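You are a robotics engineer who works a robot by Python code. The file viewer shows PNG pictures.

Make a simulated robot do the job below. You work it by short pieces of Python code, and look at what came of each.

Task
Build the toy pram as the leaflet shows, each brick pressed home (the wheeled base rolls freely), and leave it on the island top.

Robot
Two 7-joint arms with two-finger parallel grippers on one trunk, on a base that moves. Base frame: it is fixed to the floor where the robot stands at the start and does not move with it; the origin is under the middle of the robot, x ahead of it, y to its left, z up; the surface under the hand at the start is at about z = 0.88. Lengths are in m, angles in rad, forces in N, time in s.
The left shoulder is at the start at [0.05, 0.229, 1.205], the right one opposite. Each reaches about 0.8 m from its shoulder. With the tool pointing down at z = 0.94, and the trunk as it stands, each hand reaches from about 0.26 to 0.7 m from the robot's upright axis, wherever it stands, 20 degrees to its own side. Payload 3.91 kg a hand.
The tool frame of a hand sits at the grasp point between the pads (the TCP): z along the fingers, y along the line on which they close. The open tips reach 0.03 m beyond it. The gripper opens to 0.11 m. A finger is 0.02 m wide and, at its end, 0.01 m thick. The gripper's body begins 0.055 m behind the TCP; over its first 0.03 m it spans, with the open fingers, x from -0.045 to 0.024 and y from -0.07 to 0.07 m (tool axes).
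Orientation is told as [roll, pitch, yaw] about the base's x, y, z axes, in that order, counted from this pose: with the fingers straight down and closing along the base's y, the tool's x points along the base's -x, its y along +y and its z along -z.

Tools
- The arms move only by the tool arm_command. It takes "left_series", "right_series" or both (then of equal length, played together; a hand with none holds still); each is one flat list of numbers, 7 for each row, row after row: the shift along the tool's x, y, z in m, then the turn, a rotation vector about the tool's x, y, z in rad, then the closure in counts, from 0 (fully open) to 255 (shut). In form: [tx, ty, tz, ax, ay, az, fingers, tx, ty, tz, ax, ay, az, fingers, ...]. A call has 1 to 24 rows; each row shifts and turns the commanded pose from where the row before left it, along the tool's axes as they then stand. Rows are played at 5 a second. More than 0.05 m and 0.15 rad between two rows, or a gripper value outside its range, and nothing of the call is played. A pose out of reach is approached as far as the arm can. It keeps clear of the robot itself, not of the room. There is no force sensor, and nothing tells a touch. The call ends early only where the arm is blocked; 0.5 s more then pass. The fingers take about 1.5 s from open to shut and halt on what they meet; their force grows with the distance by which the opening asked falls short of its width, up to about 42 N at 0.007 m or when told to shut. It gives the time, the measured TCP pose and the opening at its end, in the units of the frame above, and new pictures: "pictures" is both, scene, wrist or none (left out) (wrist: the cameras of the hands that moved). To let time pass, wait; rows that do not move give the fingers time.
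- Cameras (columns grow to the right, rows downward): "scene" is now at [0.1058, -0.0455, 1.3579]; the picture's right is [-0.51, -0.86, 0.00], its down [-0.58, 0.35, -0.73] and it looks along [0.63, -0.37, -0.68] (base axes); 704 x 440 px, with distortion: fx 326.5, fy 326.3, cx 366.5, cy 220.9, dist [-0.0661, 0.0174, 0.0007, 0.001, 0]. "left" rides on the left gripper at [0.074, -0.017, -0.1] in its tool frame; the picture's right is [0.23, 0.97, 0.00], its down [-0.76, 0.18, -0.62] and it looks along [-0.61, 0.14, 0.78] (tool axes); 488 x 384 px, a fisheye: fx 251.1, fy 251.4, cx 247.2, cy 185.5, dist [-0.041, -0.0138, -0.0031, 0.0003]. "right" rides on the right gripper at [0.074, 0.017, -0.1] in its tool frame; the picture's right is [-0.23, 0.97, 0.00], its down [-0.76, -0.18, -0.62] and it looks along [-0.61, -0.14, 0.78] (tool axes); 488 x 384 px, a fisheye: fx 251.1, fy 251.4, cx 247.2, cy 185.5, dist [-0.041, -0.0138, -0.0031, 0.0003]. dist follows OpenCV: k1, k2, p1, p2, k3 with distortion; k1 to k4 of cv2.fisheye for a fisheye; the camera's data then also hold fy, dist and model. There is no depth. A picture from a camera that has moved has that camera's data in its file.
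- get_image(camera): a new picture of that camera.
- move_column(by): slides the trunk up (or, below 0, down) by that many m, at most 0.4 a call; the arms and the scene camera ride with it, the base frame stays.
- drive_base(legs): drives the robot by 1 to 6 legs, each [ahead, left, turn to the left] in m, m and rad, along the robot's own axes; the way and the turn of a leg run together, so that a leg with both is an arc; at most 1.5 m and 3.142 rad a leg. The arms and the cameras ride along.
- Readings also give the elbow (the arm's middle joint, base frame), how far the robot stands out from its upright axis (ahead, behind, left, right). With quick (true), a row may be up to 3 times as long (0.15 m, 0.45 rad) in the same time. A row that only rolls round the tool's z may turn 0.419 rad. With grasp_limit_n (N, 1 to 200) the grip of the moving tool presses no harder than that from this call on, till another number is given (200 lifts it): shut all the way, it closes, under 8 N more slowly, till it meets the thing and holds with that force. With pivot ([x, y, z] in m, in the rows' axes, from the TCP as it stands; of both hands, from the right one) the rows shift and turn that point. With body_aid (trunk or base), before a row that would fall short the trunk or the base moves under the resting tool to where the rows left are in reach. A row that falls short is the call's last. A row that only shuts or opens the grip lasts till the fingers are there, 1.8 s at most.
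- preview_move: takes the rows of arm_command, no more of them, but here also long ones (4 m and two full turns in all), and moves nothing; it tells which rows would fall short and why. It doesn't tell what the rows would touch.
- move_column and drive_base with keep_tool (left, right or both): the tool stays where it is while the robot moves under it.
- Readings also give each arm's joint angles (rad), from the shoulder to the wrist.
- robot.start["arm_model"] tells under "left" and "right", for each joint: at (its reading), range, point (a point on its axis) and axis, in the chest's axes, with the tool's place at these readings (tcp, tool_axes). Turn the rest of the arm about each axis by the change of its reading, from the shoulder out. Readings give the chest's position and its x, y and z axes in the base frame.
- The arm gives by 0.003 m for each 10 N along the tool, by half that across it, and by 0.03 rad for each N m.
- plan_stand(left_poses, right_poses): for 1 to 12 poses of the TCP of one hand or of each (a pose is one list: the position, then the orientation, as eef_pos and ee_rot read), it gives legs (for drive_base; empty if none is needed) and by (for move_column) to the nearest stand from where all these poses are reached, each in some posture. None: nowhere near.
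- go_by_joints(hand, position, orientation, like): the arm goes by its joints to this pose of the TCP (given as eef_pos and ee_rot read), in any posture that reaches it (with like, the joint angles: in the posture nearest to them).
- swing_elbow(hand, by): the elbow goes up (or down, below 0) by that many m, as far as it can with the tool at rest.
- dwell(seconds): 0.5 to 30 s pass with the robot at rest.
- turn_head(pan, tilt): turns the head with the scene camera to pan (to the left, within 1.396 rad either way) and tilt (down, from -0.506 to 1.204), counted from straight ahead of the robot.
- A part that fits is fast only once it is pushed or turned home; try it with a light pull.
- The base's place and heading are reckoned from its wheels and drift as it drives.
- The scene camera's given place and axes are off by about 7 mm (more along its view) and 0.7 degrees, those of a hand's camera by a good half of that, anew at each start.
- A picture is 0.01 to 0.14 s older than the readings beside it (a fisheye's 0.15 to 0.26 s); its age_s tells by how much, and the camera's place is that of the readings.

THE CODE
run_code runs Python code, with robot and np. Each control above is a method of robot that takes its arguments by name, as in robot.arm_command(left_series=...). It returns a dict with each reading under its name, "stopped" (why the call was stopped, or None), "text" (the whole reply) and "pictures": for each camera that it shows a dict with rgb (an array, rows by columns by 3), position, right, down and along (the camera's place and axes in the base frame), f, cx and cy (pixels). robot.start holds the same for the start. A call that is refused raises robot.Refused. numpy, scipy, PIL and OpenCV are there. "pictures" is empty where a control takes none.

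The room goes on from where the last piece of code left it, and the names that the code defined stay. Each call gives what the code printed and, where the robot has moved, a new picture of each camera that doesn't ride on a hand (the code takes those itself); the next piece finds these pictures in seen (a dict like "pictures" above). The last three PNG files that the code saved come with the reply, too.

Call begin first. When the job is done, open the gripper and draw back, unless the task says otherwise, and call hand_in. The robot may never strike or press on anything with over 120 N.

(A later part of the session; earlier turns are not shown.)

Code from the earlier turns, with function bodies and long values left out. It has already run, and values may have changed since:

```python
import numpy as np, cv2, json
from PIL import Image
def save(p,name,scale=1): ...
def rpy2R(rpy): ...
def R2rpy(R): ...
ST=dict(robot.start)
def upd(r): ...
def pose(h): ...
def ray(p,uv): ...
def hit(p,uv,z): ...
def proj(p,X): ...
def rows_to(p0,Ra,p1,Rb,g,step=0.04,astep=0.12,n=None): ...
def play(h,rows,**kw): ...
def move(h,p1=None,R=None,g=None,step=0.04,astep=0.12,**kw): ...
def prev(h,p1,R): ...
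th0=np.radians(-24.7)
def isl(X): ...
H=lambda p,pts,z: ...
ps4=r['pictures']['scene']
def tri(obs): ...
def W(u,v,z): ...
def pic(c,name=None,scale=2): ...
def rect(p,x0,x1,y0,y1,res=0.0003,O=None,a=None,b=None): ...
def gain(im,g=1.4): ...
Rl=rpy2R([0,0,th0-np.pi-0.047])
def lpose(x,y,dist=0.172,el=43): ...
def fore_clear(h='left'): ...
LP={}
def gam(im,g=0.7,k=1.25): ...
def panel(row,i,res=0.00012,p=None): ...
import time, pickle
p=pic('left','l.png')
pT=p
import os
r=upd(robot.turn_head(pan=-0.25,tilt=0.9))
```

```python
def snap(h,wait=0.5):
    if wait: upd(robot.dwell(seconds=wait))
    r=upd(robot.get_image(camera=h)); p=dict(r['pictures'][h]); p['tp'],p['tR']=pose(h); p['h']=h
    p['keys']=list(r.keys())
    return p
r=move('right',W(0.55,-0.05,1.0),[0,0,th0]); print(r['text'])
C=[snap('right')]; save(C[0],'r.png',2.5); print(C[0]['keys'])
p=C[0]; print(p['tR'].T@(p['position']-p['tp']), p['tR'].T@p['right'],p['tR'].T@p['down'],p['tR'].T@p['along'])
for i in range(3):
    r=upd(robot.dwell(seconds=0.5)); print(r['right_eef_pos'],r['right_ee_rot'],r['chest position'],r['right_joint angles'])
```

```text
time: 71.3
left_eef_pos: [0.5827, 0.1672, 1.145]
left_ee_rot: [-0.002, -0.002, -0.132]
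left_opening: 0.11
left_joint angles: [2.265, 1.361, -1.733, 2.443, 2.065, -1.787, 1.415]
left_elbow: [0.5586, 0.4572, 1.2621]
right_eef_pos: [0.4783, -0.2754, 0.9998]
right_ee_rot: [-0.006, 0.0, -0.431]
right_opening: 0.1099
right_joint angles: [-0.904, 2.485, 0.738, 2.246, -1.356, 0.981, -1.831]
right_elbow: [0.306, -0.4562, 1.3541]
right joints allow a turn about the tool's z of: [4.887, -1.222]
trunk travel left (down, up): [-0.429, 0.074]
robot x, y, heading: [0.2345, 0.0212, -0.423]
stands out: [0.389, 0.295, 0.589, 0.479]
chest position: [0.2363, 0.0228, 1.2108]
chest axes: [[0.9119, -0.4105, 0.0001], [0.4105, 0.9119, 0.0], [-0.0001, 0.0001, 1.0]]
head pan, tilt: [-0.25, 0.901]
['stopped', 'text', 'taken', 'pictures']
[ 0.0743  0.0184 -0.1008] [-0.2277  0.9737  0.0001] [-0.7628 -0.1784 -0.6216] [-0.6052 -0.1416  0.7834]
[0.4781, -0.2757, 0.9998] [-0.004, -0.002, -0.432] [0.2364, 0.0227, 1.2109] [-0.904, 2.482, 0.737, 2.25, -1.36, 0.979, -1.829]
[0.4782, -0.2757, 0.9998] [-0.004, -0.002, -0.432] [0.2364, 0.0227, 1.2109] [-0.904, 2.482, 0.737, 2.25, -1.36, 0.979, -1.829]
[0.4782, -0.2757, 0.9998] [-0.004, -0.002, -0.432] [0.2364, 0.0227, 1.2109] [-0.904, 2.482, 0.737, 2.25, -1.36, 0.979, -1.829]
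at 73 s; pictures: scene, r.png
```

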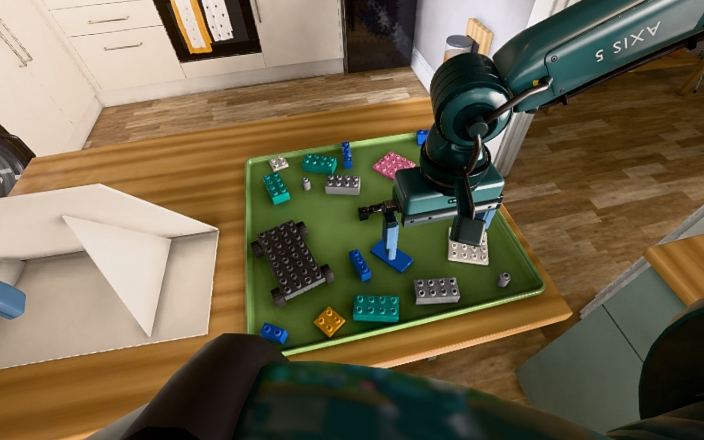

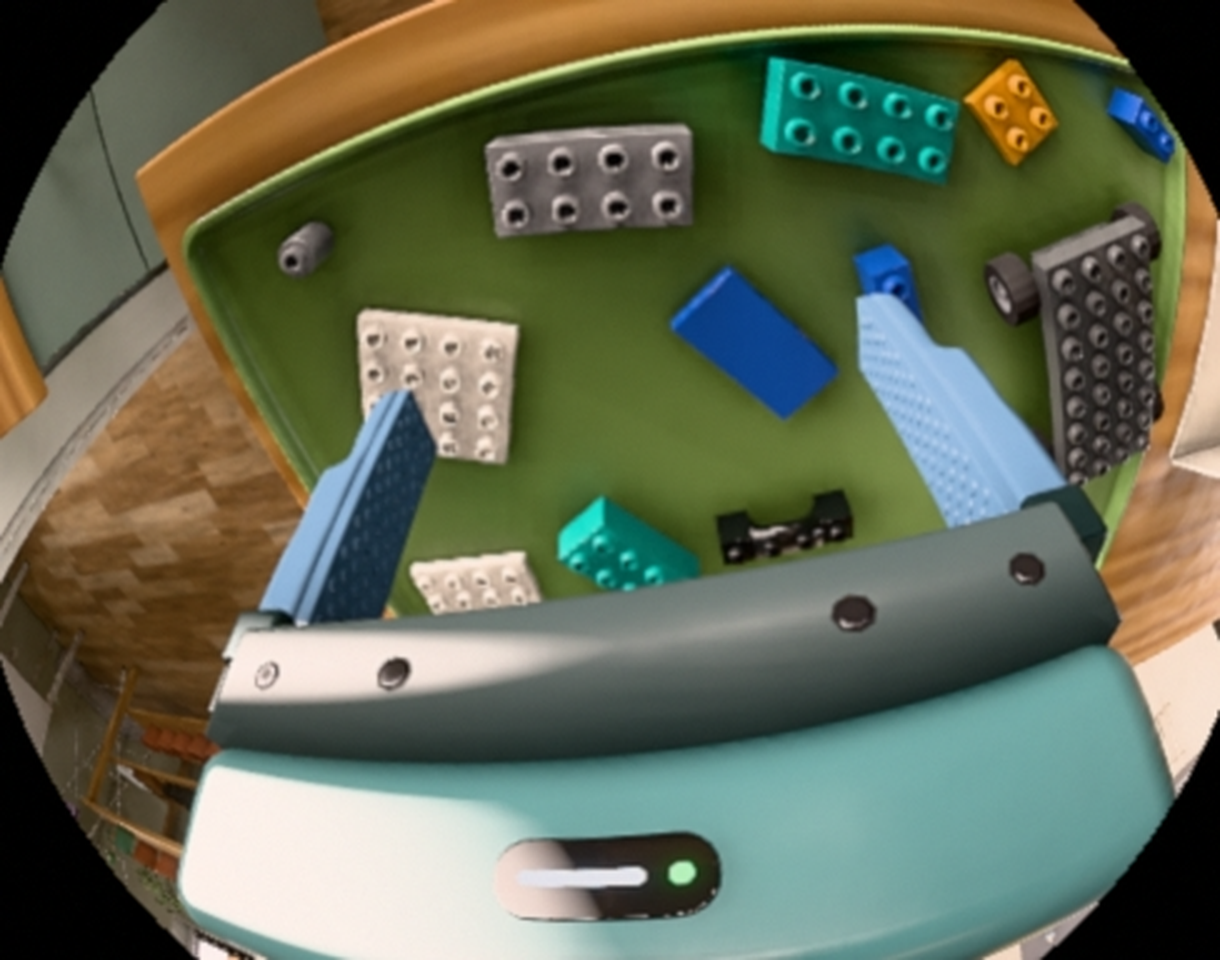

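```python
views=[(0.56,-0.05,0.985,0.0),(0.60,-0.10,0.985,0.6),(0.60,-0.08,0.985,1.15),(0.58,0.02,0.985,-0.5),(0.56,-0.04,0.985,-1.2),(0.55,-0.06,0.985,-1.9),(0.53,-0.04,0.985,-2.6),(0.53,-0.05,0.985,-3.14),(0.60,-0.03,1.06,-3.14),(0.60,-0.03,1.06,-1.6),(0.60,-0.03,1.06,0.0),(0.66,0.06,0.985,0.0),(0.76,0.04,0.985,0.0),(0.75,-0.10,0.985,0.0),(0.66,-0.12,0.985,0.0)]
for (u,v,z,y) in views:
    r=move('right',W(u,v,z),[0,0,th0+y])
    if r['stopped']: break
    p=snap('right'); C.append(p)
    print(isl(p['tp']),R2rpy(p['tR'])-[0,0,th0],p['tR'].T@(p['position']-p['tp']),r['right_joint angles'])
def mont(ims,n):
    h=max(i.shape[0] for i in ims); w=max(i.shape[1] for i in ims)
    ims=[np.pad(i,((0,h-i.shape[0]),(0,w-i.shape[1]),(0,0))) for i in ims]
    while len(ims)%n: ims.append(np.zeros_like(ims[0]))
    return np.vstack([np.hstack(ims[i:i+n]) for i in range(0,len(ims),n)])
Image.fromarray(mont([c['rgb'][:260] for c in C],3)).save('m.png')
```

```text
[[ 0.5603 -0.0501  0.9846]] [ 0.006  -0.001  -0.0019] [ 0.0743  0.0174 -0.1005] [-0.949, 2.499, 0.726, 2.204, -1.382, 0.948, -1.841]
[[ 0.5991 -0.0964  0.9868]] [-0.001   0.009   0.5971] [ 0.0732  0.0161 -0.0988] [-0.988, 2.365, 0.73, 2.065, -1.363, 1.047, -2.681]
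[[ 0.6003 -0.0852  0.9847]] [-0.009  -0.004   1.0051] [ 0.0745  0.0184 -0.0994] [-1.152, 2.3, 0.948, 2.077, -1.475, 1.176, -3.009]
[[ 0.5826 -0.0047  0.9851]] [-0.001  -0.002  -0.1699] [ 0.0753  0.0181 -0.1007] [-1.159, 2.566, 0.972, 2.077, -1.426, 1.096, -1.599]
[[ 0.5603 -0.0397  0.9846]] [ 0.002  -0.001  -1.1969] [ 0.074   0.017  -0.1006] [-1.082, 2.452, 0.881, 2.194, -1.457, 1.07, -0.592]
[[ 0.5507 -0.0599  0.9848]] [ 0.003   0.001  -1.9029] [ 0.0727  0.0161 -0.1005] [-1.012, 2.391, 0.81, 2.253, -1.461, 1.052, 0.089]
[[ 0.5301 -0.0386  0.9853]] [-0.003  -0.001  -2.5979] [ 0.0722  0.0169 -0.1002] [-0.995, 2.47, 0.806, 2.309, -1.463, 1.005, 0.894]
[[ 0.5291 -0.0504  0.985 ]] [ 0.002  -0.004   3.1391] [ 0.0724  0.0168 -0.1005] [-0.977, 2.431, 0.784, 2.318, -1.464, 1.012, 1.412]
[[ 0.6004 -0.0289  1.059 ]] [0.003  0.003  3.1451] [ 0.0722  0.0174 -0.0996] [-0.904, 2.515, 0.918, 2.035, -1.166, 1.169, 1.15]
[[ 0.601  -0.0321  1.0617]] [-0.004   0.004  -1.5999] [ 0.074   0.0163 -0.1   ] [-1.031, 2.44, 1.073, 2.033, -1.248, 1.283, -0.356]
[[ 0.599  -0.0296  1.0596]] [-0.001  -0.006   0.0041] [ 0.0752  0.0187 -0.0999] [-1.03, 2.45, 1.073, 2.044, -1.26, 1.279, -1.937]
[[0.6213 0.0033 1.0324]] [-0.002  -0.007   0.0041] [ 0.0737  0.0175 -0.1011] [-1.155, 2.566, 1.115, 1.927, -1.318, 1.255, -1.906]
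[[0.6237 0.0028 1.0318]] [-0.002  -0.007   0.0041] [ 0.0755  0.0188 -0.1002] [-1.157, 2.566, 1.114, 1.922, -1.318, 1.255, -1.909]
[[ 0.7145 -0.0755  0.9992]] [ 0.008  -0.002  -0.0029] [ 0.076   0.0172 -0.1008] [-1.171, 2.555, 0.906, 1.574, -1.204, 1.154, -2.334]
[[ 0.6599 -0.1199  0.9868]] [ 0.002   0.001  -0.0009] [ 0.0748  0.0165 -0.0998] [-1.08, 2.367, 0.801, 1.831, -1.311, 1.098, -2.272]
at 104 s; pictures: scene, m.png
```

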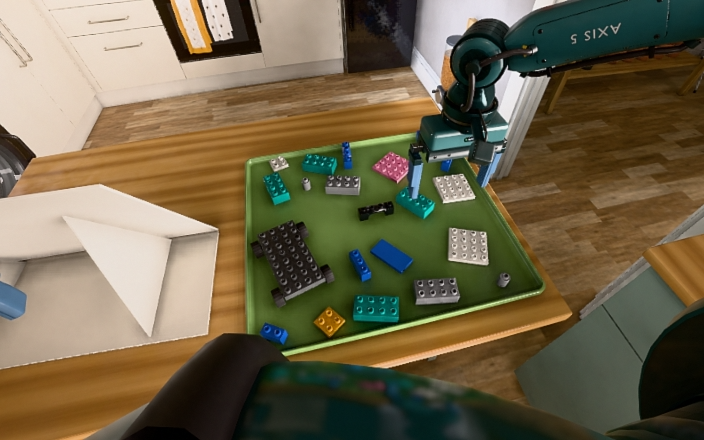

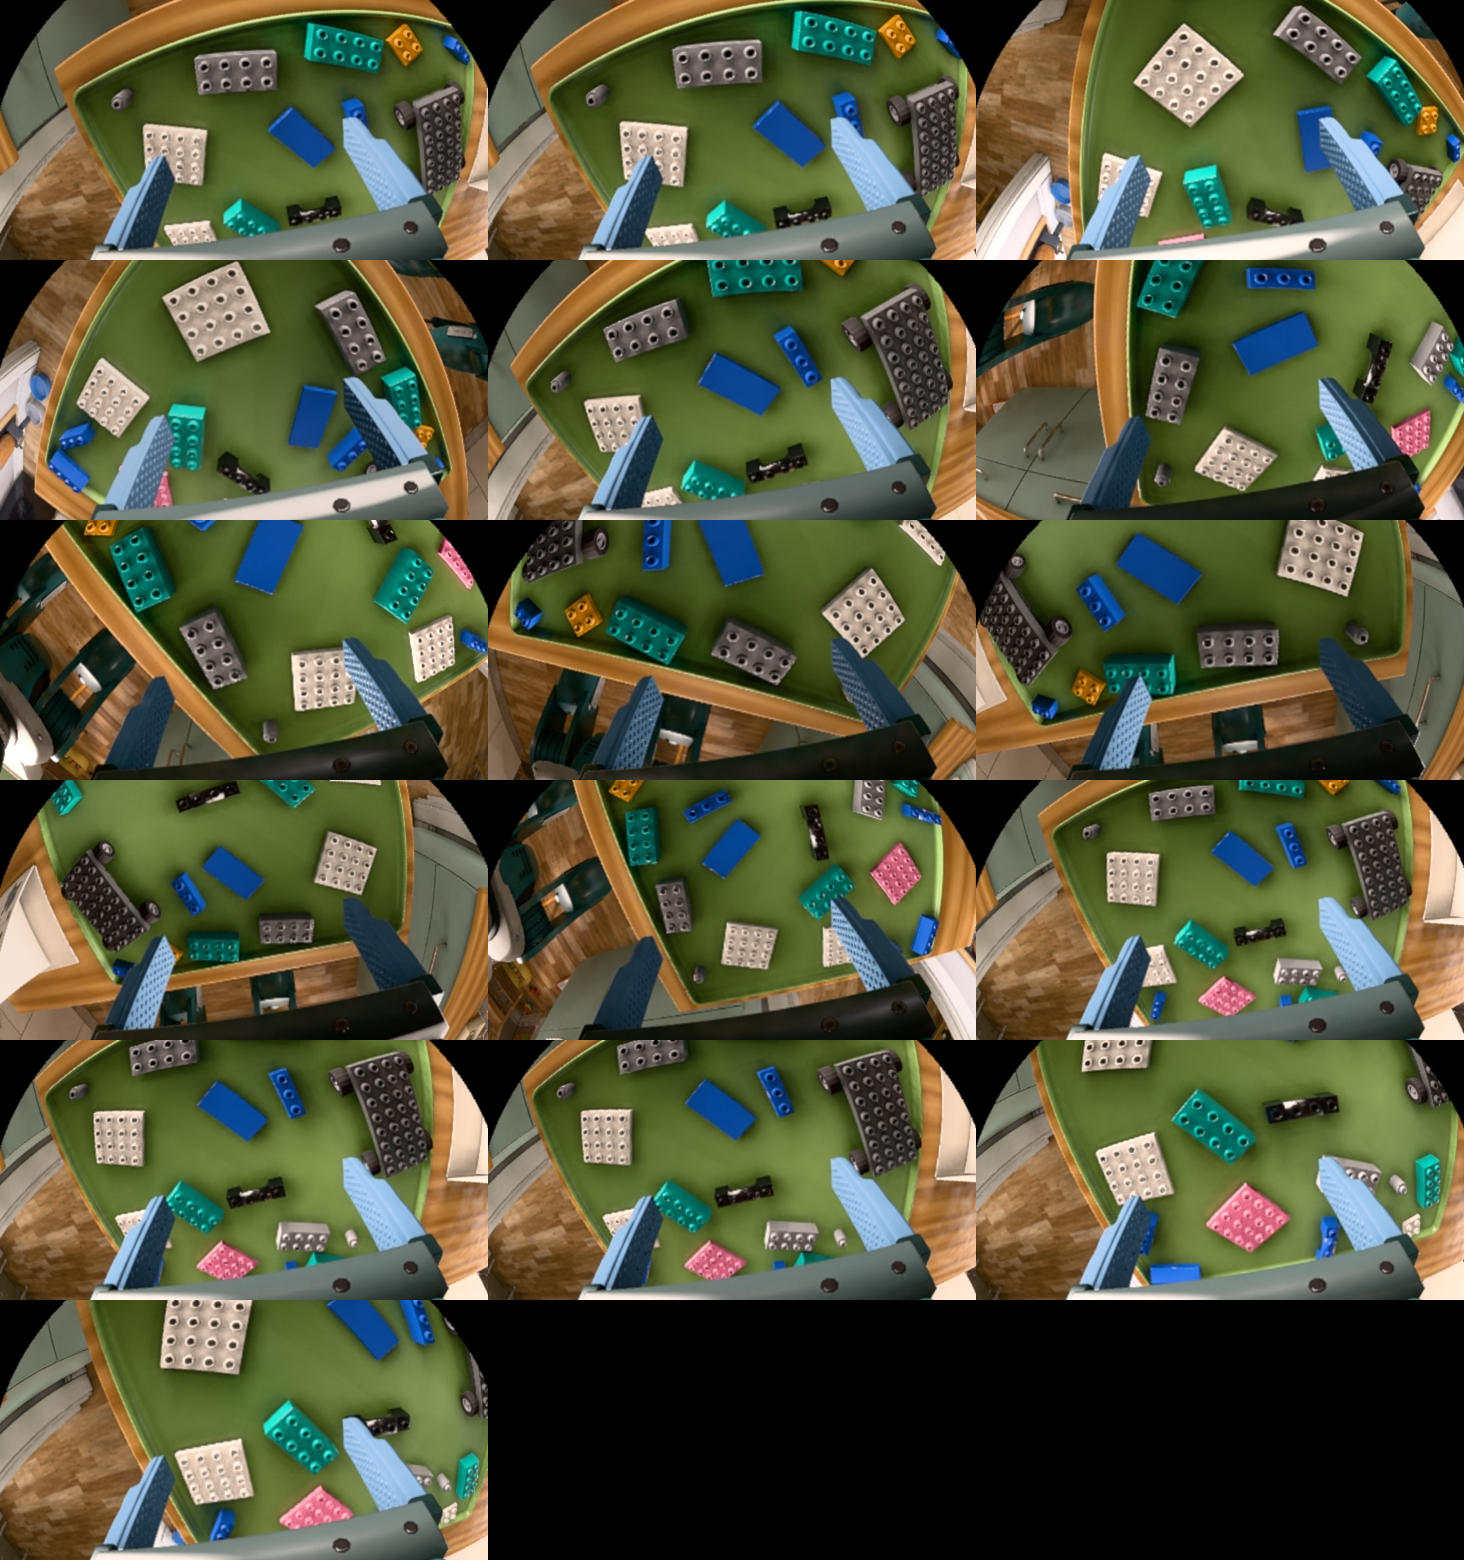

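```python
def crop(p,x0,y0,x1,y1,s=8): return cv2.resize(p['rgb'][y0:y1,x0:x1],None,fx=s,fy=s,interpolation=cv2.INTER_CUBIC)
Image.fromarray(mont([crop(C[2],150,15,280,135,5),crop(C[7],110,70,320,175,5)],1)).save('a.png')
Image.fromarray(mont([crop(C[4],340,10,480,180,6)],1)).save('b.png')
pickle.dump((C,LP),open('data.pkl','wb'))
for c in C[:6]:
    Rc=np.stack([c['right'],c['down'],c['along']],1); print(c['position'],(c['tR'].T@Rc).round(4).tolist())
```

```text
[ 0.4183 -0.2273  1.1004] [[-0.2277, -0.7628, -0.6052], [0.9737, -0.1784, -0.1416], [0.0001, -0.6216, 0.7834]]
[ 0.4276 -0.2332  1.0851] [[-0.2268, -0.7621, -0.6064], [0.9739, -0.1765, -0.1426], [0.0017, -0.6231, 0.7822]]
[ 0.43   -0.3339  1.0862] [[-0.2262, -0.7612, -0.6079], [0.974, -0.1759, -0.1422], [0.0012, -0.6243, 0.7812]]
[ 0.4364 -0.3528  1.0836] [[-0.2271, -0.7615, -0.607], [0.9739, -0.1781, -0.1409], [-0.0009, -0.6231, 0.7821]]
[ 0.4753 -0.19    1.0856] [[-0.2271, -0.7617, -0.6069], [0.9739, -0.1801, -0.1383], [-0.0039, -0.6224, 0.7827]]
[ 0.5134 -0.1972  1.0852] [[-0.225, -0.7618, -0.6073], [0.9744, -0.1767, -0.1393], [-0.0012, -0.6231, 0.7821]]
at 104 s; pictures: a.png, b.png
```

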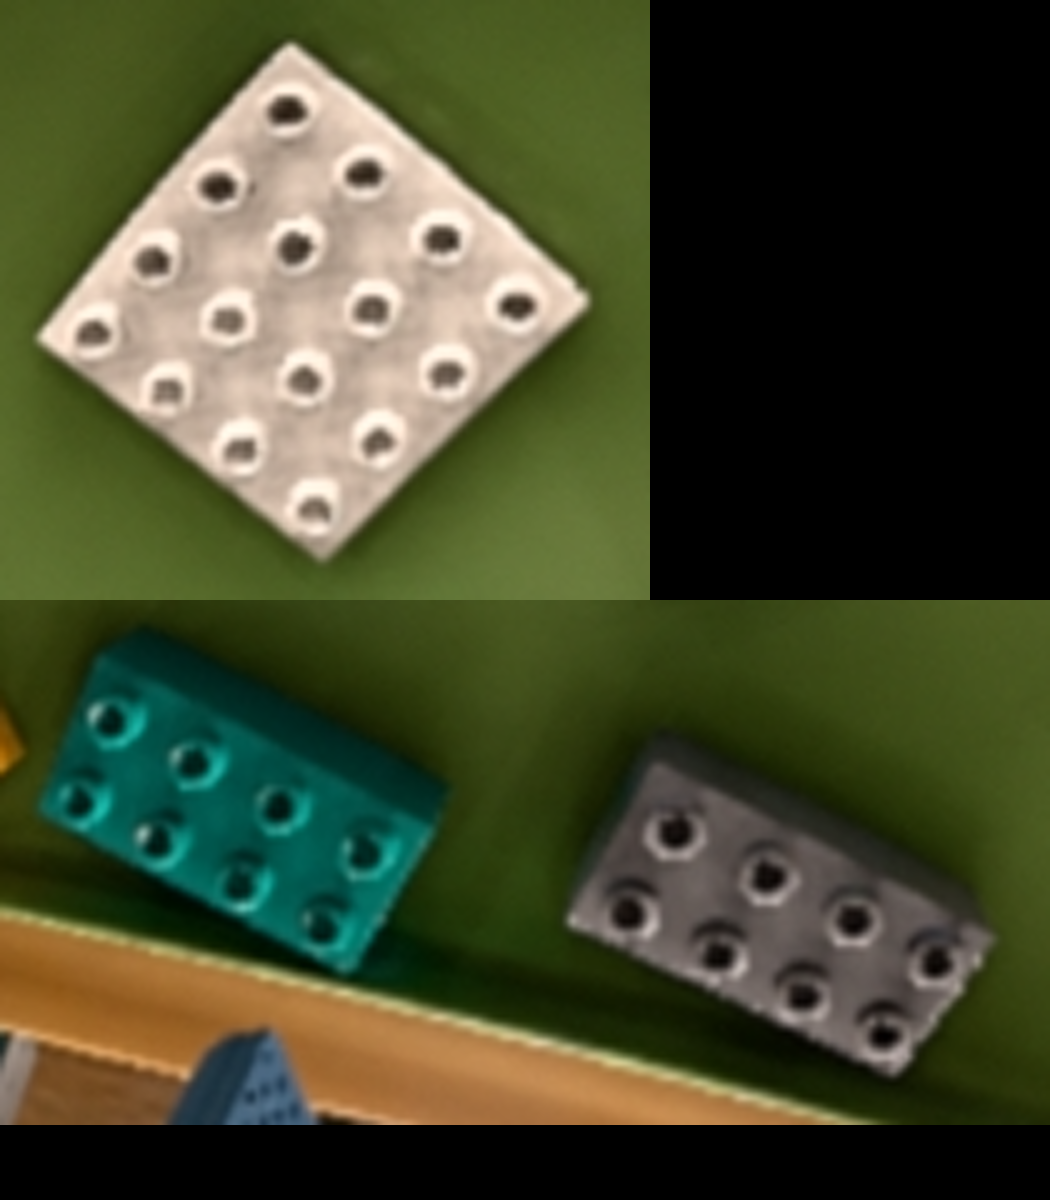

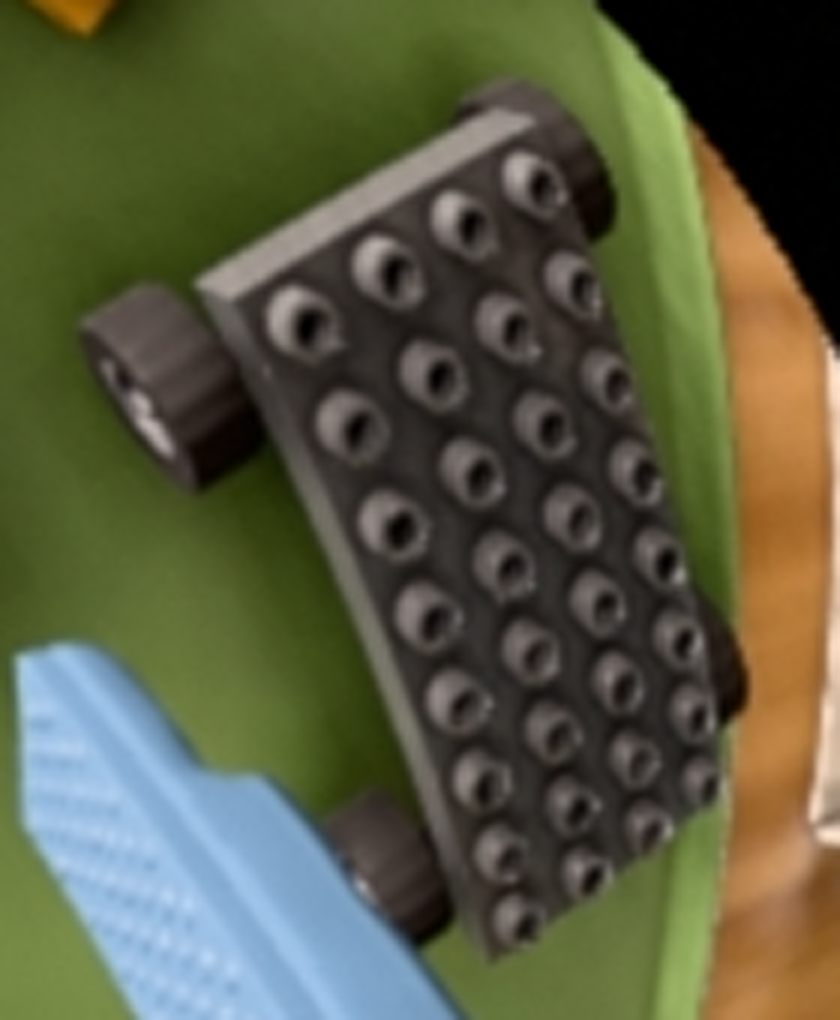

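```python
EU=W(1,0,0);EV=W(0,1,0)
def ortho(p,z,u0=0.44,u1=0.92,v0=-0.27,v1=0.25,res=0.0005,grid=0.05):
    im=rect(p,0,v1-v0,0,u1-u0,res,O=W(u1,v1,z),a=-EV,b=-EU).copy()
    if grid:
        for u in np.arange(np.ceil(u0/grid)*grid,u1,grid):
            y=int((u1-u)/res); cv2.line(im,(0,y),(12,y),(255,255,255),1); cv2.putText(im,'%.2f'%u,(14,y+4),0,0.4,(255,255,255),1)
        for v in np.arange(np.ceil(v0/grid)*grid,v1,grid):
            x=int((v1-v)/res); cv2.line(im,(x,0),(x,12),(255,255,255),1); cv2.putText(im,'%.2f'%v,(x-16,24),0,0.4,(255,255,255),1)
    return im
Image.fromarray(ortho(C[11],0.9)).save('a.png'); Image.fromarray(ortho(C[1],0.9)).save('b.png'); Image.fromarray(ortho(ps4,0.9)).save('c.png')
print(isl(tri([(C[2],[150+290/5,15+42/5]),(C[0],[519/2.5,324/2.5])])))
print(isl(tri([(C[2],[150+38/5,15+340/5]),(C[0],[358/2.5,312/2.5])])),isl(tri([(C[2],[150+590/5,15+300/5]),(C[0],[505/2.5,463/2.5])])))
```

```text
[[ 0.552  -0.1203  0.8975]]
[[ 0.5804 -0.1774  0.8628]] [[ 0.5621 -0.0955  0.9639]]
at 104 s; pictures: a.png, b.png, c.png
```

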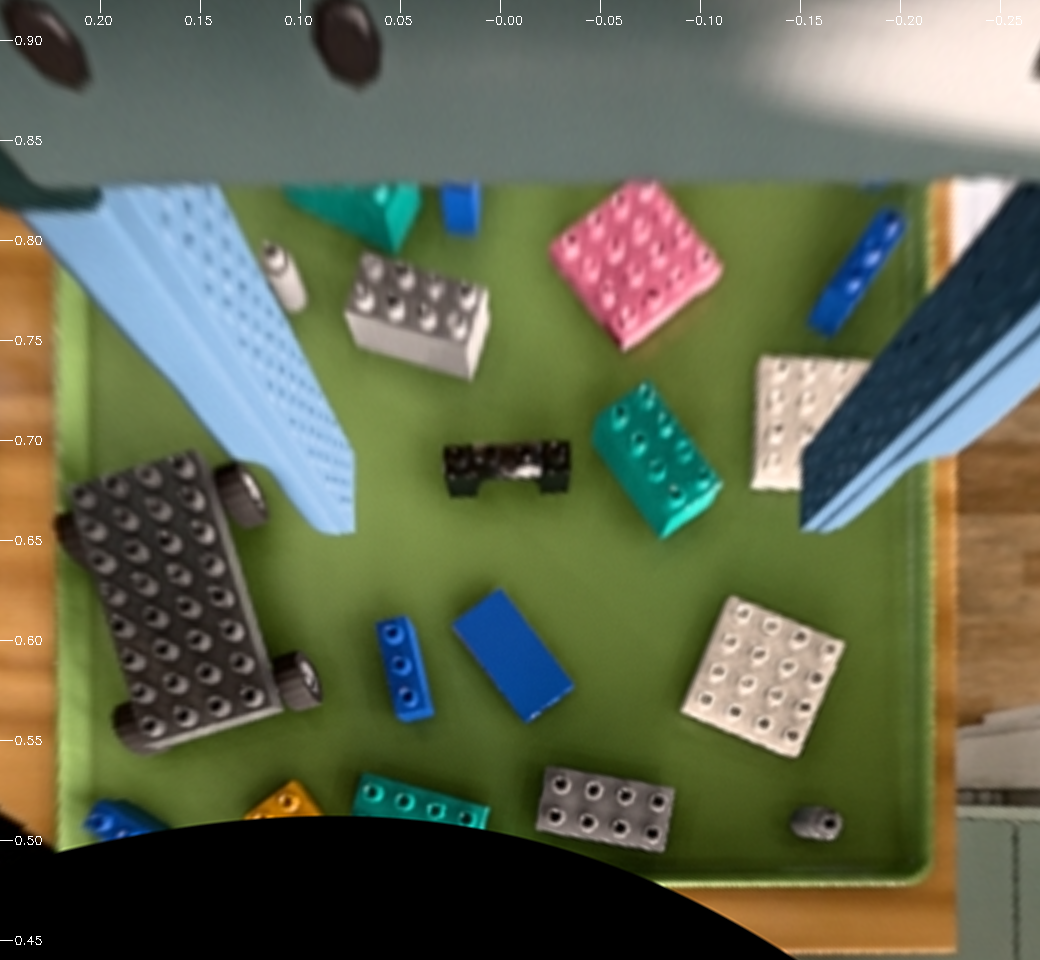

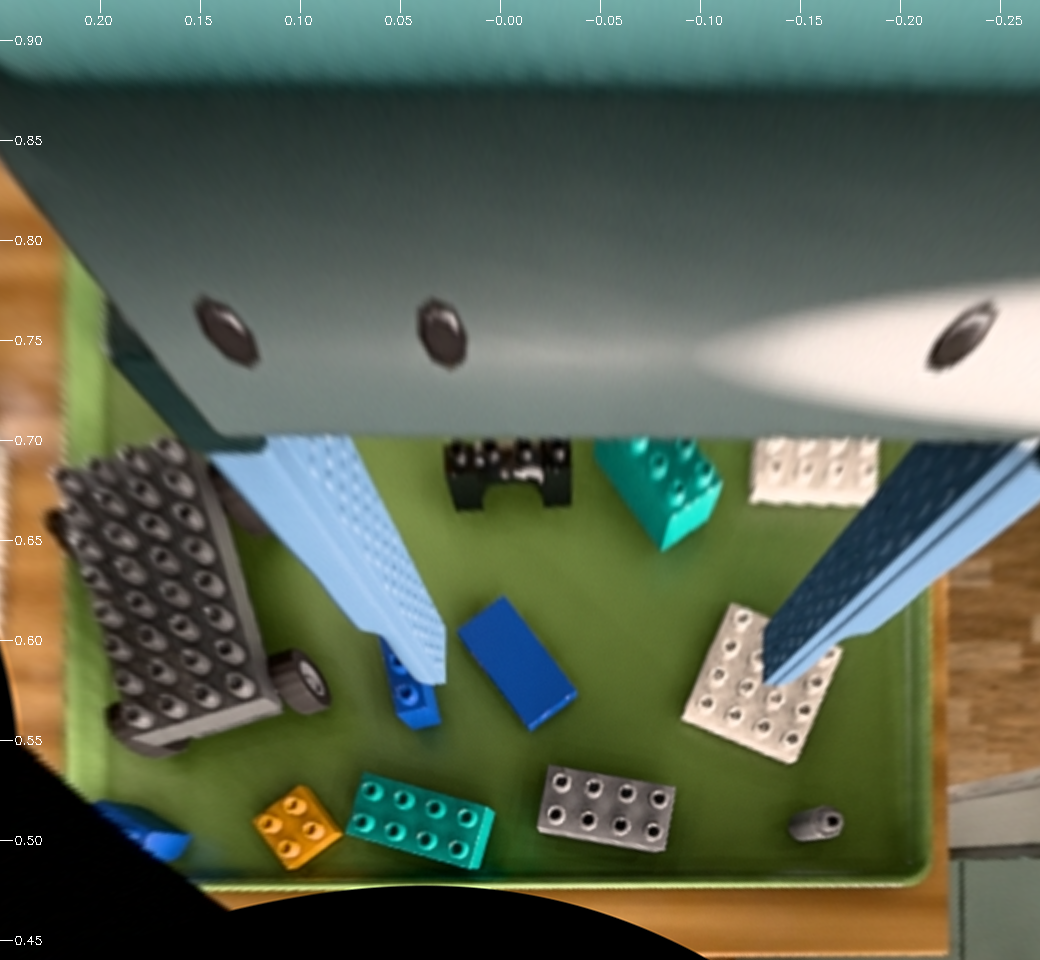

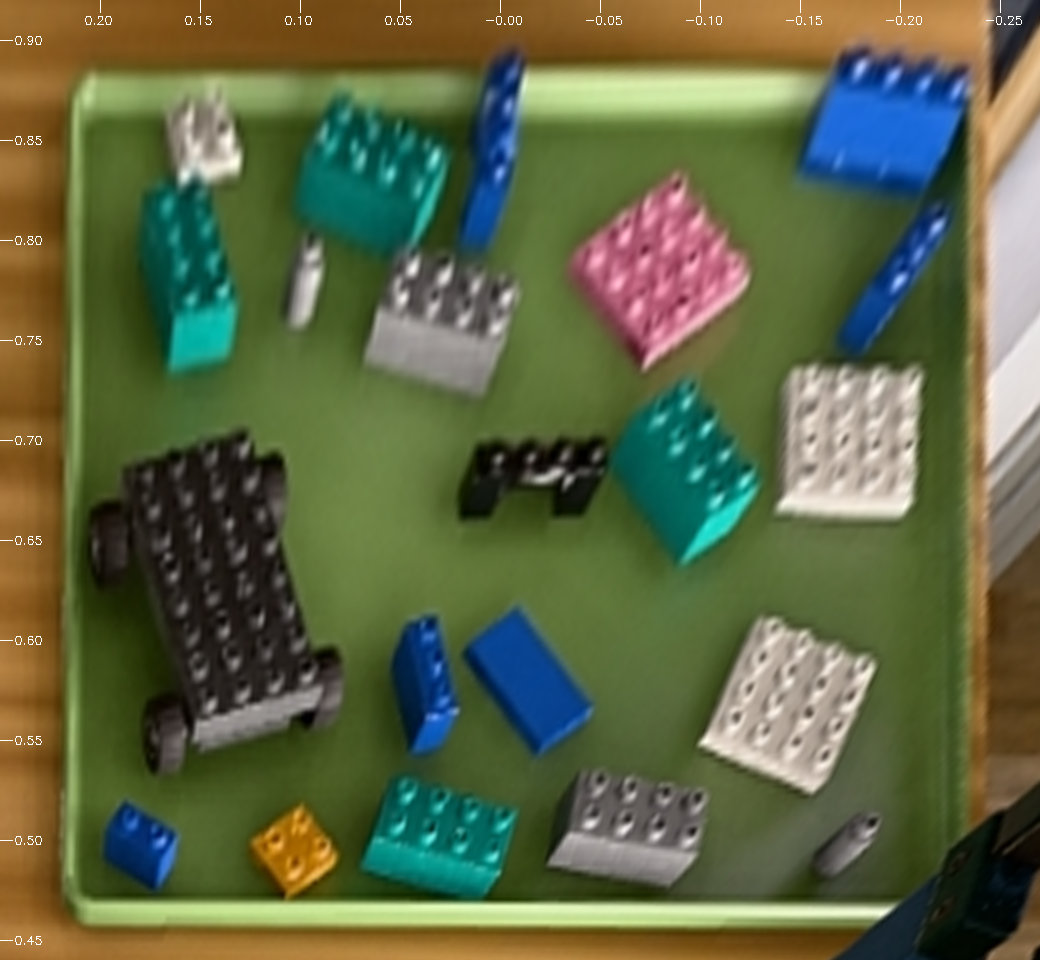

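```python
src=r'''
import numpy as np, cv2
from scipy.spatial.transform import Rotation as Rot
from scipy.optimize import least_squares
from scipy.ndimage import map_coordinates, gaussian_filter
DIM=dict(p=0.016,gap=0.0002,hb=0.0192,hp=0.0064,hs=0.0045,rs=0.0047,rt=0.004,ri=0.0027)
def T4(R,t):
    T=np.eye(4);T[:3,:3]=R;T[:3,3]=t;return T
def Tinv(T): return T4(T[:3,:3].T,-T[:3,:3].T@T[:3,3])
def Tv(v): return T4(Rot.from_rotvec(v[3:]).as_matrix(),v[:3])
def vT(T): return np.r_[T[:3,3],Rot.from_matrix(T[:3,:3]).as_rotvec()]
def Tz(x,y,z,a=0): return T4(Rot.from_rotvec([0,0,a]).as_matrix(),[x,y,z])
def app(T,P): return P@T[:3,:3].T+T[:3,3]
def camT(p): 
    R=np.stack([p['right'],p['down'],p['along']],1); U,_,V=np.linalg.svd(R); return T4(U@V,p['position'])
def cproj(p,C):
    if p['model']=='fisheye':
        rr=np.hypot(C[:,0],C[:,1])+1e-12; th=np.arctan2(rr,C[:,2]); k=p['dist']; t2=th*th
        td=th*(1+t2*(k[0]+t2*(k[1]+t2*(k[2]+t2*k[3]))))
        return np.stack([p['cx']+p['f']*td*C[:,0]/rr,p['cy']+p['fy']*td*C[:,1]/rr],1)
    x=C[:,0]/C[:,2];y=C[:,1]/C[:,2];r2=x*x+y*y;k=p['dist'];s=1+r2*(k[0]+r2*(k[1]+r2*k[4]))
    return np.stack([p['cx']+p['f']*(x*s+2*k[2]*x*y+k[3]*(r2+2*x*x)),p['cy']+p['fy']*(y*s+k[2]*(r2+2*y*y)+2*k[3]*x*y)],1)
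class Shape:
    # local frame: origin bottom centre, x along nx
    def __init__(s,nx,ny,h,kind='box'):
        s.nx,s.ny,s.h,s.kind=nx,ny,h,kind; s.build()
    def build(s):
        p=DIM['p'];a=(s.nx*p-DIM['gap'])/2;b=(s.ny*p-DIM['gap'])/2;h=s.h;s.a,s.b=a,b
        E=[];X,Y,Z=np.eye(3)
        def seg(A,B,n1,n2,tag=0,ds=0.0012,m=0.0012):
            A=np.array(A,float);B=np.array(B,float);L=np.linalg.norm(B-A);t=(B-A)/L
            if L<2.2*m: return
            n=max(1,int((L-2*m)/ds))
            for q in np.linspace(m,L-m,n): E.append(np.r_[A+t*q,t,n1,n2,tag])
        def circ(c,r,n1f,n2f,tag,n=16,ax=2):
            for q in np.arange(n)*2*np.pi/n:
                d=np.array([np.cos(q),np.sin(q),0]);t=np.array([-np.sin(q),np.cos(q),0])
                E.append(np.r_[np.array(c)+r*d,t,n1f(d),n2f(d),tag])
        s.studs=[((i-(s.nx-1)/2)*p,(j-(s.ny-1)/2)*p) for i in range(s.nx) for j in range(s.ny)]
        s.boxes=[(np.array([-a,-b,0]),np.array([a,b,h]))]
        if s.kind=='tile': s.studs=[]
        if s.kind=='round':
            r=DIM.get('rr',0.0076); s.boxes=[(np.array([-r*.7,-r*.7,0]),np.array([r*.7,r*.7,h]))]
            circ([0,0,h],r,lambda d:Z,lambda d:d,0,36); circ([0,0,0],r,lambda d:-Z,lambda d:d,2,36)
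        elif s.kind=='slope':   # long along x, studs on +y row, slopes down to -y
            h0=DIM.get('h0',0.0035); s.studs=[q for q in s.studs if q[1]>0]
            ns=np.array([0,-(h-h0),b]);ns=ns/np.linalg.norm(ns)
            s.boxes=[(np.array([-a,0,0]),np.array([a,b,h])),(np.array([-a,-b/2,0]),np.array([a,0,h/2])),(np.array([-a,-b,0]),np.array([a,0,h0]))]
            seg([-a,b,h],[a,b,h],Z,Y);seg([-a,0,h],[a,0,h],Z,ns);seg([-a,-b,h0],[a,-b,h0],ns,-Y)
            seg([-a,b,0],[a,b,0],-Z,Y,2);seg([-a,-b,0],[a,-b,0],-Z,-Y,2)
            for sx in(-1,1):
                seg([sx*a,0,h],[sx*a,b,h],Z,sx*X);seg([sx*a,-b,h0],[sx*a,0,h],ns,sx*X);seg([sx*a,-b,0],[sx*a,b,0],-Z,sx*X,2)
                seg([sx*a,b,0],[sx*a,b,h],Y,sx*X,1)
        else:
            for sg in(-1,1):
                seg([-a,sg*b,h],[a,sg*b,h],Z,sg*Y);seg([sg*a,-b,h],[sg*a,b,h],Z,sg*X)
                seg([sg*a,-b,0],[sg*a,b,0],-Z,sg*X,2)
                if s.kind=='arch':
                    seg([-a,sg*b,0],[-a+p*.95,sg*b,0],-Z,sg*Y,2);seg([a-p*.95,sg*b,0],[a,sg*b,0],-Z,sg*Y,2)
                else: seg([-a,sg*b,0],[a,sg*b,0],-Z,sg*Y,2)
                for s2 in(-1,1): seg([sg*a,s2*b,0],[sg*a,s2*b,h],sg*X,s2*Y,1)
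        for q in s.studs:
            circ([q[0],q[1],h+DIM['hs']],DIM['ri'],lambda d:Z,lambda d:-d,3,10)
        s.E=np.array(E)
def occ_box(P,c,lo,hi):
    d=c-P
    with np.errstate(divide='ignore',invalid='ignore'):
        t1=(lo-P)/d;t2=(hi-P)/d
    tn=np.nanmax(np.minimum(t1,t2),1);tf=np.nanmin(np.maximum(t1,t2),1)
    return (tn<tf)&(tf>1e-4)&(tn<1)
def occ_studs(P,c,sh,margin=0.0008):
    out=np.zeros(len(P),bool)
    if not sh.studs: return out
    S=np.array(sh.studs);d=c-P
    for z,r in((0.001,DIM['rs']),(DIM['hs']*0.6,DIM['rs']),(DIM['hs']-1e-4,DIM['rt'])):
        with np.errstate(divide='ignore',invalid='ignore'): t=(sh.h+z-P[:,2])/d[:,2]
        Q=P[:,:2]+d[:,:2]*t[:,None]
        out|=(t>0)&(t<1)&(np.linalg.norm(Q[:,None]-S[None],axis=2).min(1)<r+margin)
    return out
def grip_boxes(o):
    B=[(np.array([-0.045,-0.085,-0.13]),np.array([0.0265,0.085,-0.052]))]
    for sg in(-1,1):
        y=sorted([sg*(o/2-0.0008),sg*(o/2+0.013)]);B.append((np.array([-0.012,y[0],-0.055]),np.array([0.012,y[1],0.032])))
        y=sorted([sg*(o/2-0.0008),sg*(o/2+0.021)]);B.append((np.array([-0.013,y[0],-0.055]),np.array([0.013,y[1],0.012])))
    return B
def visible(p,sh,Tco,others,extra,tags=(0,1,2,3)):
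    # Tco: object in camera frame; others: list of (shape,Tc_other); extra: list of (boxes,Tc)
    E=sh.E; E=E[np.isin(E[:,12],tags)]
    c=Tinv(Tco)[:3,3];P=E[:,:3];v=c-P;dist=np.linalg.norm(v,axis=1);v=v/dist[:,None]
    d1=(v*E[:,6:9]).sum(1);d2=(v*E[:,9:12]).sum(1);tag=E[:,12]
    ok=(d1>0.02)|(d2>0.02)
    sil=(d1<=0.02)|(d2<=0.02)
    # interior edge next to a very thin face -> drop
    wid=np.where(tag==0,sh.h,2*sh.b)*np.minimum(np.abs(d1),np.abs(d2))*p['f']/dist
    ok&=~((~sil)&(wid<3.0)&(tag!=3))
    if sh.kind=='slope':
        pass
    Po=P+0.0002*(E[:,6:9]+E[:,9:12])*(tag!=3)[:,None]
    ok&=~(occ_studs(Po,c,sh)&(tag!=3))
    if sh.kind=='slope':
        for lo,hi in sh.boxes: ok&=~occ_box(Po,c,lo+3e-4,hi-3e-4)
    Pc=app(Tco,Po)
    for s2,T2 in others:
        Ti=Tinv(T2);P2=app(Ti,Pc);c2=Ti[:3,3]
        for lo,hi in s2.boxes: ok&=~occ_box(P2,c2,lo-[4e-4,4e-4,0],hi+4e-4) if getattr(s2,'grow',True) else ~occ_box(P2,c2,lo+1e-4,hi-1e-4)
        ok&=~occ_studs(P2,c2,s2)
    for B,T2 in extra:
        Ti=Tinv(T2);P2=app(Ti,Pc);c2=Ti[:3,3]
        for lo,hi in B: ok&=~occ_box(P2,c2,lo,hi)
    uv=cproj(p,Pc);H,Wd=p['rgb'].shape[:2]
    ok&=(uv[:,0]>5)&(uv[:,0]<Wd-6)&(uv[:,1]>5)&(uv[:,1]<H-6)&(Pc[:,2]>0)
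    if p['model']=='fisheye': ok&=np.hypot(uv[:,0]-p['cx'],uv[:,1]-p['cy'])<238
    return E[ok],sil[ok]
def prep(p):
    if 'fl' not in p: p['fl']=[cv2.GaussianBlur(p['rgb'][...,k].astype(np.float32),(0,0),0.5) for k in range(3)]
    return p['fl']
def search(p,E,Tco,rng=3.0,gmin=5.0):
    uv=cproj(p,app(Tco,E[:,:3]));uv2=cproj(p,app(Tco,E[:,:3]+1e-4*E[:,3:6]))
    t=uv2-uv;t/=np.linalg.norm(t,axis=1,keepdims=True)+1e-12;n=np.stack([-t[:,1],t[:,0]],1)
    o=cproj(p,app(Tco,E[:,:3]+1e-4*(E[:,6:9]+E[:,9:12])))-uv
    n*=np.where((o*n).sum(1)<0,-1,1)[:,None]
    st=0.25;s=np.arange(-rng-1,rng+1.01,st);fl=prep(p)
    prof=0
    for w in(-0.6,0,0.6):
        Q=uv[:,None]+n[:,None]*s[None,:,None]+t[:,None]*w
        mx=Q[...,0].astype(np.float32);my=Q[...,1].astype(np.float32)
        prof=prof+np.stack([cv2.remap(f,mx,my,cv2.INTER_CUBIC) for f in fl],2)/3
    g=np.linalg.norm(prof[:,4:]-prof[:,:-4],axis=2);sg=s[2:-2]
    hole=E[:,12]==3
    if hole.any():
        gl=-(prof[:,4:]-prof[:,:-4]).sum(2)/1.732
        g[hole]=np.maximum(gl[hole],0)
    pk=np.zeros_like(g,bool);pk[:,1:-1]=(g[:,1:-1]>=g[:,:-2])&(g[:,1:-1]>g[:,2:])
    sc=np.where(pk,np.sqrt(g)*np.exp(-0.5*(sg/(rng*0.7))**2),0);k=np.clip(sc.argmax(1),1,len(sg)-2);i=np.arange(len(E))
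    g0,g1,g2=g[i,k-1],g[i,k],g[i,k+1];off=sg[k]+st*np.clip(0.5*(g0-g2)/(g0-2*g1+g2-1e-9),-1,1)
    ok=(sc[i,k]>0)&(g1>gmin)
    w=np.minimum(g1/25.,1.0)*ok
    return uv+n*off[:,None],n,w,off
def draw(p,items,box=None,s=5,pts=None,g=0.75):
    if box is None:
        U=np.vstack([cproj(p,app(T,E[:,:3])) for E,T,c in items if len(E)])
        box=(max(0,int(U[:,0].min())-10),max(0,int(U[:,1].min())-10),min(p['rgb'].shape[1],int(U[:,0].max())+10),min(p['rgb'].shape[0],int(U[:,1].max())+10))
    x0,y0,x1,y1=box
    im=cv2.resize(p['rgb'][y0:y1,x0:x1],None,fx=s,fy=s,interpolation=cv2.INTER_CUBIC); im=((im/255.)**g*255).astype(np.uint8)
    for E,T,c in items:
        if len(E)==0: continue
        for u in cproj(p,app(T,E[:,:3])): cv2.circle(im,(int(((u[0]-x0+.5)*s-.5)*16),int(((u[1]-y0+.5)*s-.5)*16)),16,c,-1,cv2.LINE_AA,4)
    return im
'''
open('vis.py','w').write(src); exec(src)
ZF=0.884
def Ti(u,v,a,z=None): 
    w=W(u,v,ZF if z is None else z); return Tz(*w,th0+np.radians(a))
SH={'b24':Shape(4,2,DIM['hb']),'p44':Shape(4,4,DIM['hp']),'p22':Shape(2,2,DIM['hp']),'b13':Shape(3,1,DIM['hb']),'b12':Shape(2,1,DIM['hb']),'tile':Shape(4,2,DIM['hp'],'tile'),'arch':Shape(4,1,DIM['hb'],'arch'),'slope':Shape(4,2,DIM['hb'],'slope'),'round':Shape(1,1,DIM['hb'],'round')}
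PARTS={'grey1':['b24',Ti(0.515,-0.053,81)],'teal1':['b24',Ti(0.5095,0.038,75)],'white1':['p44',Ti(0.585,-0.136,-22)],'tile':['tile',Ti(0.598,-0.005,35)],'b13a':['b13',Ti(0.587,0.048,12)],'yellow':['p22',Ti(0.507,0.106,40)],'teal2':['b24',Ti(0.692,-0.078,35)],'black':['arch',Ti(0.690,-0.003,92)]}
def toolT(p): return T4(p['tR'],p['tp'])
for c in C: c['o']=0.11; c['T']=camT(c)
def show(p,parts=None,s=2.5,box=(0,0,488,260)):
    Tc=Tinv(p['T']); items=[]
    for k,(sh,T) in (parts or PARTS).items():
        E,_=visible(p,SH[sh],Tc@T,[],[(grip_boxes(p['o']),Tc@toolT(p))]); items.append((E,Tc@T,(255,0,0)))
    return draw(p,items,box,s)
Image.fromarray(mont([show(C[1]),show(C[7])],1)).save('a.png')
```

```text
at 104 s; pictures: a.png
```

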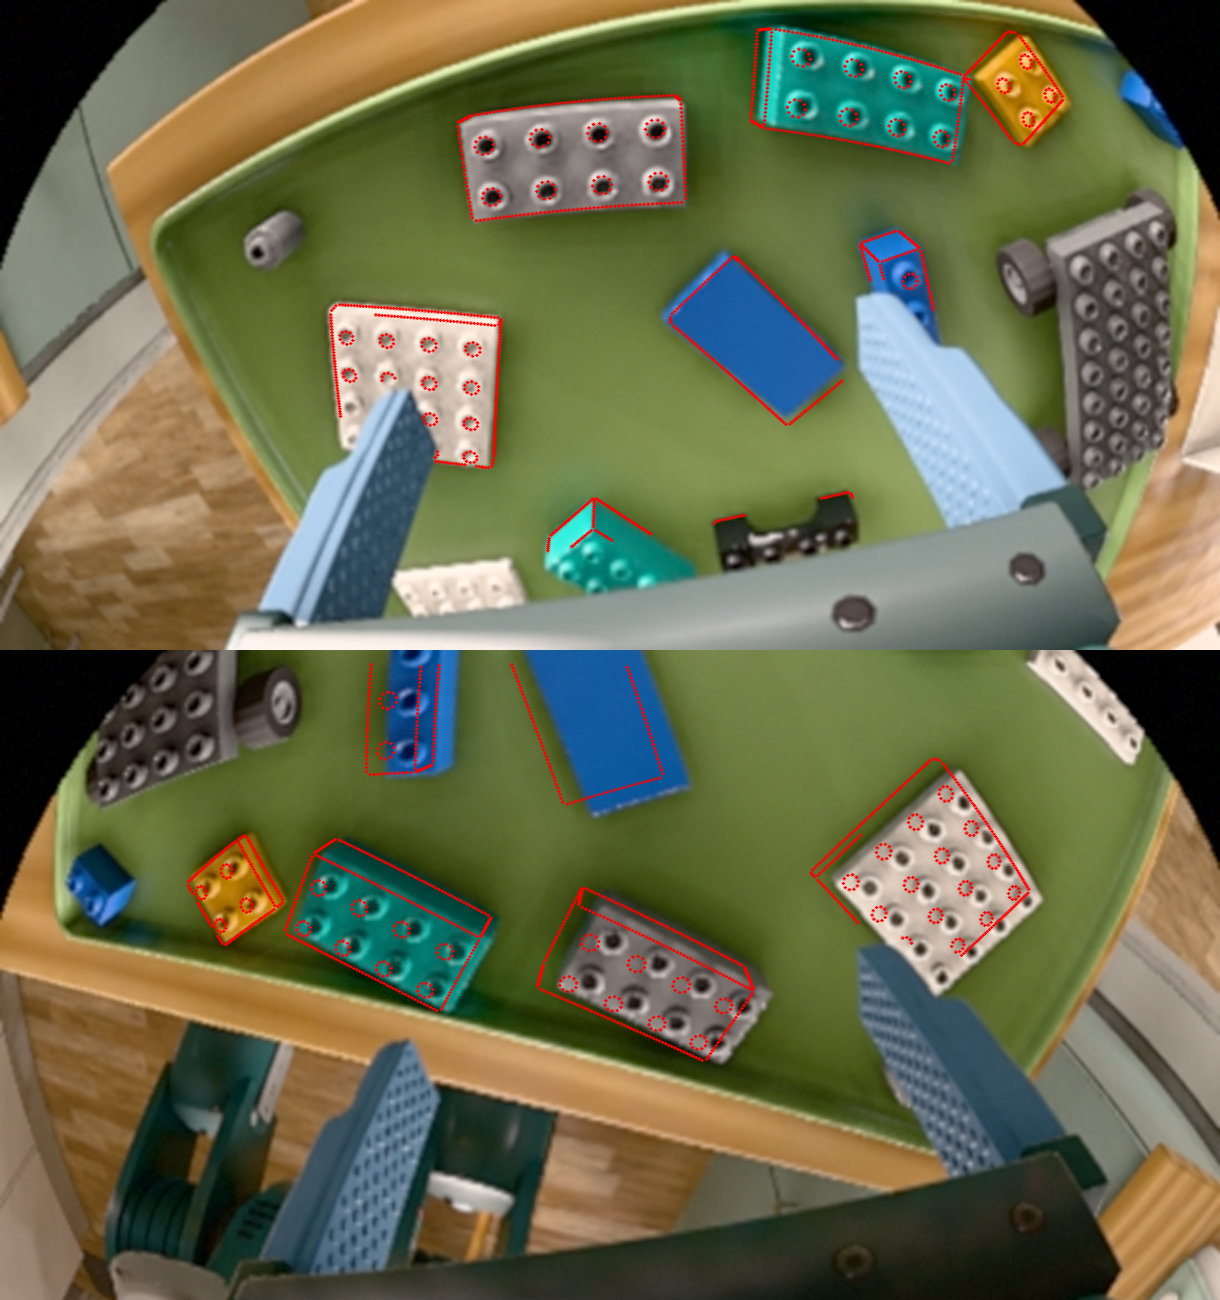

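```python
from scipy.sparse import lil_matrix
names=list(PARTS); nP=len(names)
def gn(fun,x,iters=3,eps=1e-6):
    for _ in range(iters):
        r=fun(x); J=np.stack([(fun(x+eps*e)-r)/eps for e in np.eye(len(x))],1)
        dx=np.linalg.lstsq(J,-r,rcond=None)[0]; x=x+dx
    return x,J
def bundle(Cs,P0,X0,rngs,sig=(0.001,0.004),free_dims=False,state=None,tags=(0,1,2)):
    names=list(P0); nP=len(names); nV=len(Cs)
    # x: handeye(6), dz, dhb, dhp, scale, bias, dhs, parts(3 each), views(6 each)
    x=np.zeros(12+3*nP+6*nV) if state is None else state
    def camp(x,i): return Cs[i]['T']@X0@Tv(x[:6])@Tv(x[12+3*nP+6*i:18+3*nP+6*i])
    def partp(x,k): q=x[12+3*k:15+3*k]; return P0[names[k]][1]@Tz(q[0],q[1],x[6],q[2])
    def pts(x,k,E):
        sh=SH[P0[names[k]][0]]; P=E[:,:3].copy(); P[:,:2]*=1+x[9]
        dh=x[7] if sh.h>0.012 else x[8]
        P[:,2]+=dh*np.minimum(P[:,2]/sh.h,1)+x[11]*(E[:,12]==3); return P
    for rng in rngs:
        obs=[]
        for i,c in enumerate(Cs):
            Tc=Tinv(camp(x,i))
            for k,nm in enumerate(names):
                sh=SH[P0[nm][0]]; T=Tc@partp(x,k)
                E,sil=visible(c,sh,T,[],[(grip_boxes(c['o']),Tc@toolT(c))],tags)
                if rng>4: E=E[sil&(E[:,12]!=3)]; sil=np.ones(len(E),bool)
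                if len(E)<15: continue
                E2=E.copy(); E2[:,:3]=pts(x,k,E)
                q,n,w,off=search(c,E2,T,rng)
                w=w/np.sqrt(1+(off/(0.25*rng))**2)
                obs.append((i,k,E,q,n,w,sil&(E[:,12]!=3),off))
        def rv(x,o):
            i,k,E,q,n,w,sil,_=o
            return w*(((cproj(Cs[i],app(Tinv(camp(x,i))@partp(x,k),pts(x,k,E)))-q)*n).sum(1)+x[10]*sil)/1.0
        pr=np.r_[[1/0.01]*3,[1/0.03]*3,1/0.02,[1/0.003 if free_dims else 1e6]*2,1/0.02 if free_dims else 1e6,1 if free_dims else 1e4,1/0.002 if free_dims else 1e6,np.zeros(3*nP)+1,np.tile([1/sig[0]]*3+[1/sig[1]]*3,nV)]
        A=np.diag(pr**2); b=-pr**2*x
        for o in obs:
            i,k=o[:2]; idx=list(range(12))+list(range(12+3*k,15+3*k))+list(range(12+3*nP+6*i,18+3*nP+6*i))
            r=rv(x,o); J=[]
            for j in idx:
                y=x.copy(); y[j]+=1e-6; J.append((rv(y,o)-r)/1e-6)
            J=np.array(J).T; A[np.ix_(idx,idx)]+=J.T@J; b[idx]-=J.T@r
        x=x+np.linalg.solve(A,b)
        offs=np.concatenate([o[7][o[5]>0.2] for o in obs])
        print(rng,len(offs),'med|off| %.2f'%np.median(np.abs(offs)),x[:6]*1000,x[6:12]*1000)
    return x,[camp(x,i) for i in range(nV)],{names[k]:[P0[names[k]][0],partp(x,k)] for k in range(nP)},A
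t0=time.time()
x,cams,P1,A=bundle(C,PARTS,np.eye(4),[10,10,8,6,5],sig=(0.0003,0.001))
x,cams,P1,A=bundle(C,PARTS,np.eye(4),[4,3,2.5,2,2,2],sig=(0.001,0.004),free_dims=True,state=x); print(time.time()-t0)
print(x[12+3*nP:].reshape(-1,6)*1000)
```

```text
10 13399 med|off| 1.62 [-2.5583 -9.5062 11.3615  3.1437  0.5841  2.6167] [-18.2856  -0.0002   0.0001  -0.      -0.0064   0.    ]
10 14719 med|off| 0.72 [ -4.5276 -10.8733  10.8365  -2.9709   3.8754   2.9644] [-17.9065  -0.0004   0.0001   0.      -0.0084   0.    ]
8 14709 med|off| 0.47 [-4.9325 -9.685   9.0318 -5.1001  4.1221  2.8697] [-14.646   -0.0003   0.       0.      -0.0068   0.    ]
6 14535 med|off| 0.35 [-4.8156 -8.5677  7.998  -5.0527  3.5326  2.1254] [-12.5267  -0.0002   0.       0.      -0.0045   0.    ]
5 14511 med|off| 0.27 [-4.6953 -8.0321  7.6535 -4.7299  3.1174  1.6595] [-11.6052  -0.0002   0.       0.      -0.0036   0.    ]
4 17425 med|off| 0.28 [-4.5377 -2.1378  0.6032 -5.2072  3.2288  2.595 ] [ -0.9808  -0.4748  -0.4029  -0.4799 -43.7107   0.    ]
3 16511 med|off| 0.22 [-4.4648 -1.9933  0.6181 -4.7367  2.8832  2.3368] [ -0.9855  -0.3661  -0.3214   0.0882 -32.8697   0.    ]
2.5 16408 med|off| 0.21 [-4.4343 -1.9111  0.601  -4.5318  2.7048  2.2109] [ -0.9843  -0.3098  -0.2691   0.2229 -25.9416   0.    ]
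2 16246 med|off| 0.20 [-4.4179 -1.8275  0.589  -4.3165  2.669   1.9325] [ -0.9616  -0.2655  -0.2397   0.5516 -26.8504   0.    ]
2 16240 med|off| 0.19 [-4.3891 -1.7895  0.5593 -4.2495  2.537   1.8586] [ -0.9535  -0.2387  -0.2263   0.8642 -29.7798   0.    ]
2 16222 med|off| 0.19 [-4.3837 -1.7898  0.5714 -4.2172  2.5057  1.8498] [ -0.9802  -0.2277  -0.2255   0.8948 -27.2514   0.    ]
17.932762145996094
[[-0.1819  0.0436  1.1445  0.2608  0.23   -1.4954]
 [ 0.8881  0.5486 -0.2572  0.3515  1.427  -0.2204]
 [-0.8251 -0.3928 -0.3812 -0.7147  1.9428  1.3904]
 [ 0.4592  0.6641  0.2647 -3.3709  0.3833 -1.6464]
 [ 0.424  -0.178   1.3312  0.9522 -1.6921 -2.8702]
 [ 0.2217 -0.6951  0.4305  1.0253 -1.6099  0.3328]
 [-0.41   -0.2235 -0.7784  2.8081 -3.0678 -1.9415]
 [ 0.0055  0.498   0.4263  1.1949 -3.3871 -1.2525]
 [ 0.2161 -0.218  -0.1504  0.2079 -1.1076 -1.181 ]
 [ 0.38   -0.4124 -0.4998  0.0473  2.8478  1.3654]
 [-0.7775  0.6119  0.1453  4.2798  0.0662  0.3571]
 [ 0.1305 -0.4592 -0.3857 -3.0025  2.0188 -0.6569]
 [-0.4458 -0.2178 -0.8804 -0.5346  1.6481  0.1246]
 [-1.0839  0.7361 -0.6891 -0.8589  0.8899  0.2917]
 [ 0.6995  0.9987  0.4949 -0.8795 -3.218   3.466 ]
 [ 0.2556 -1.3221 -0.2097 -1.8416  2.6739  3.9676]]
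at 104 s; pictures: none, as the robot has not moved
```

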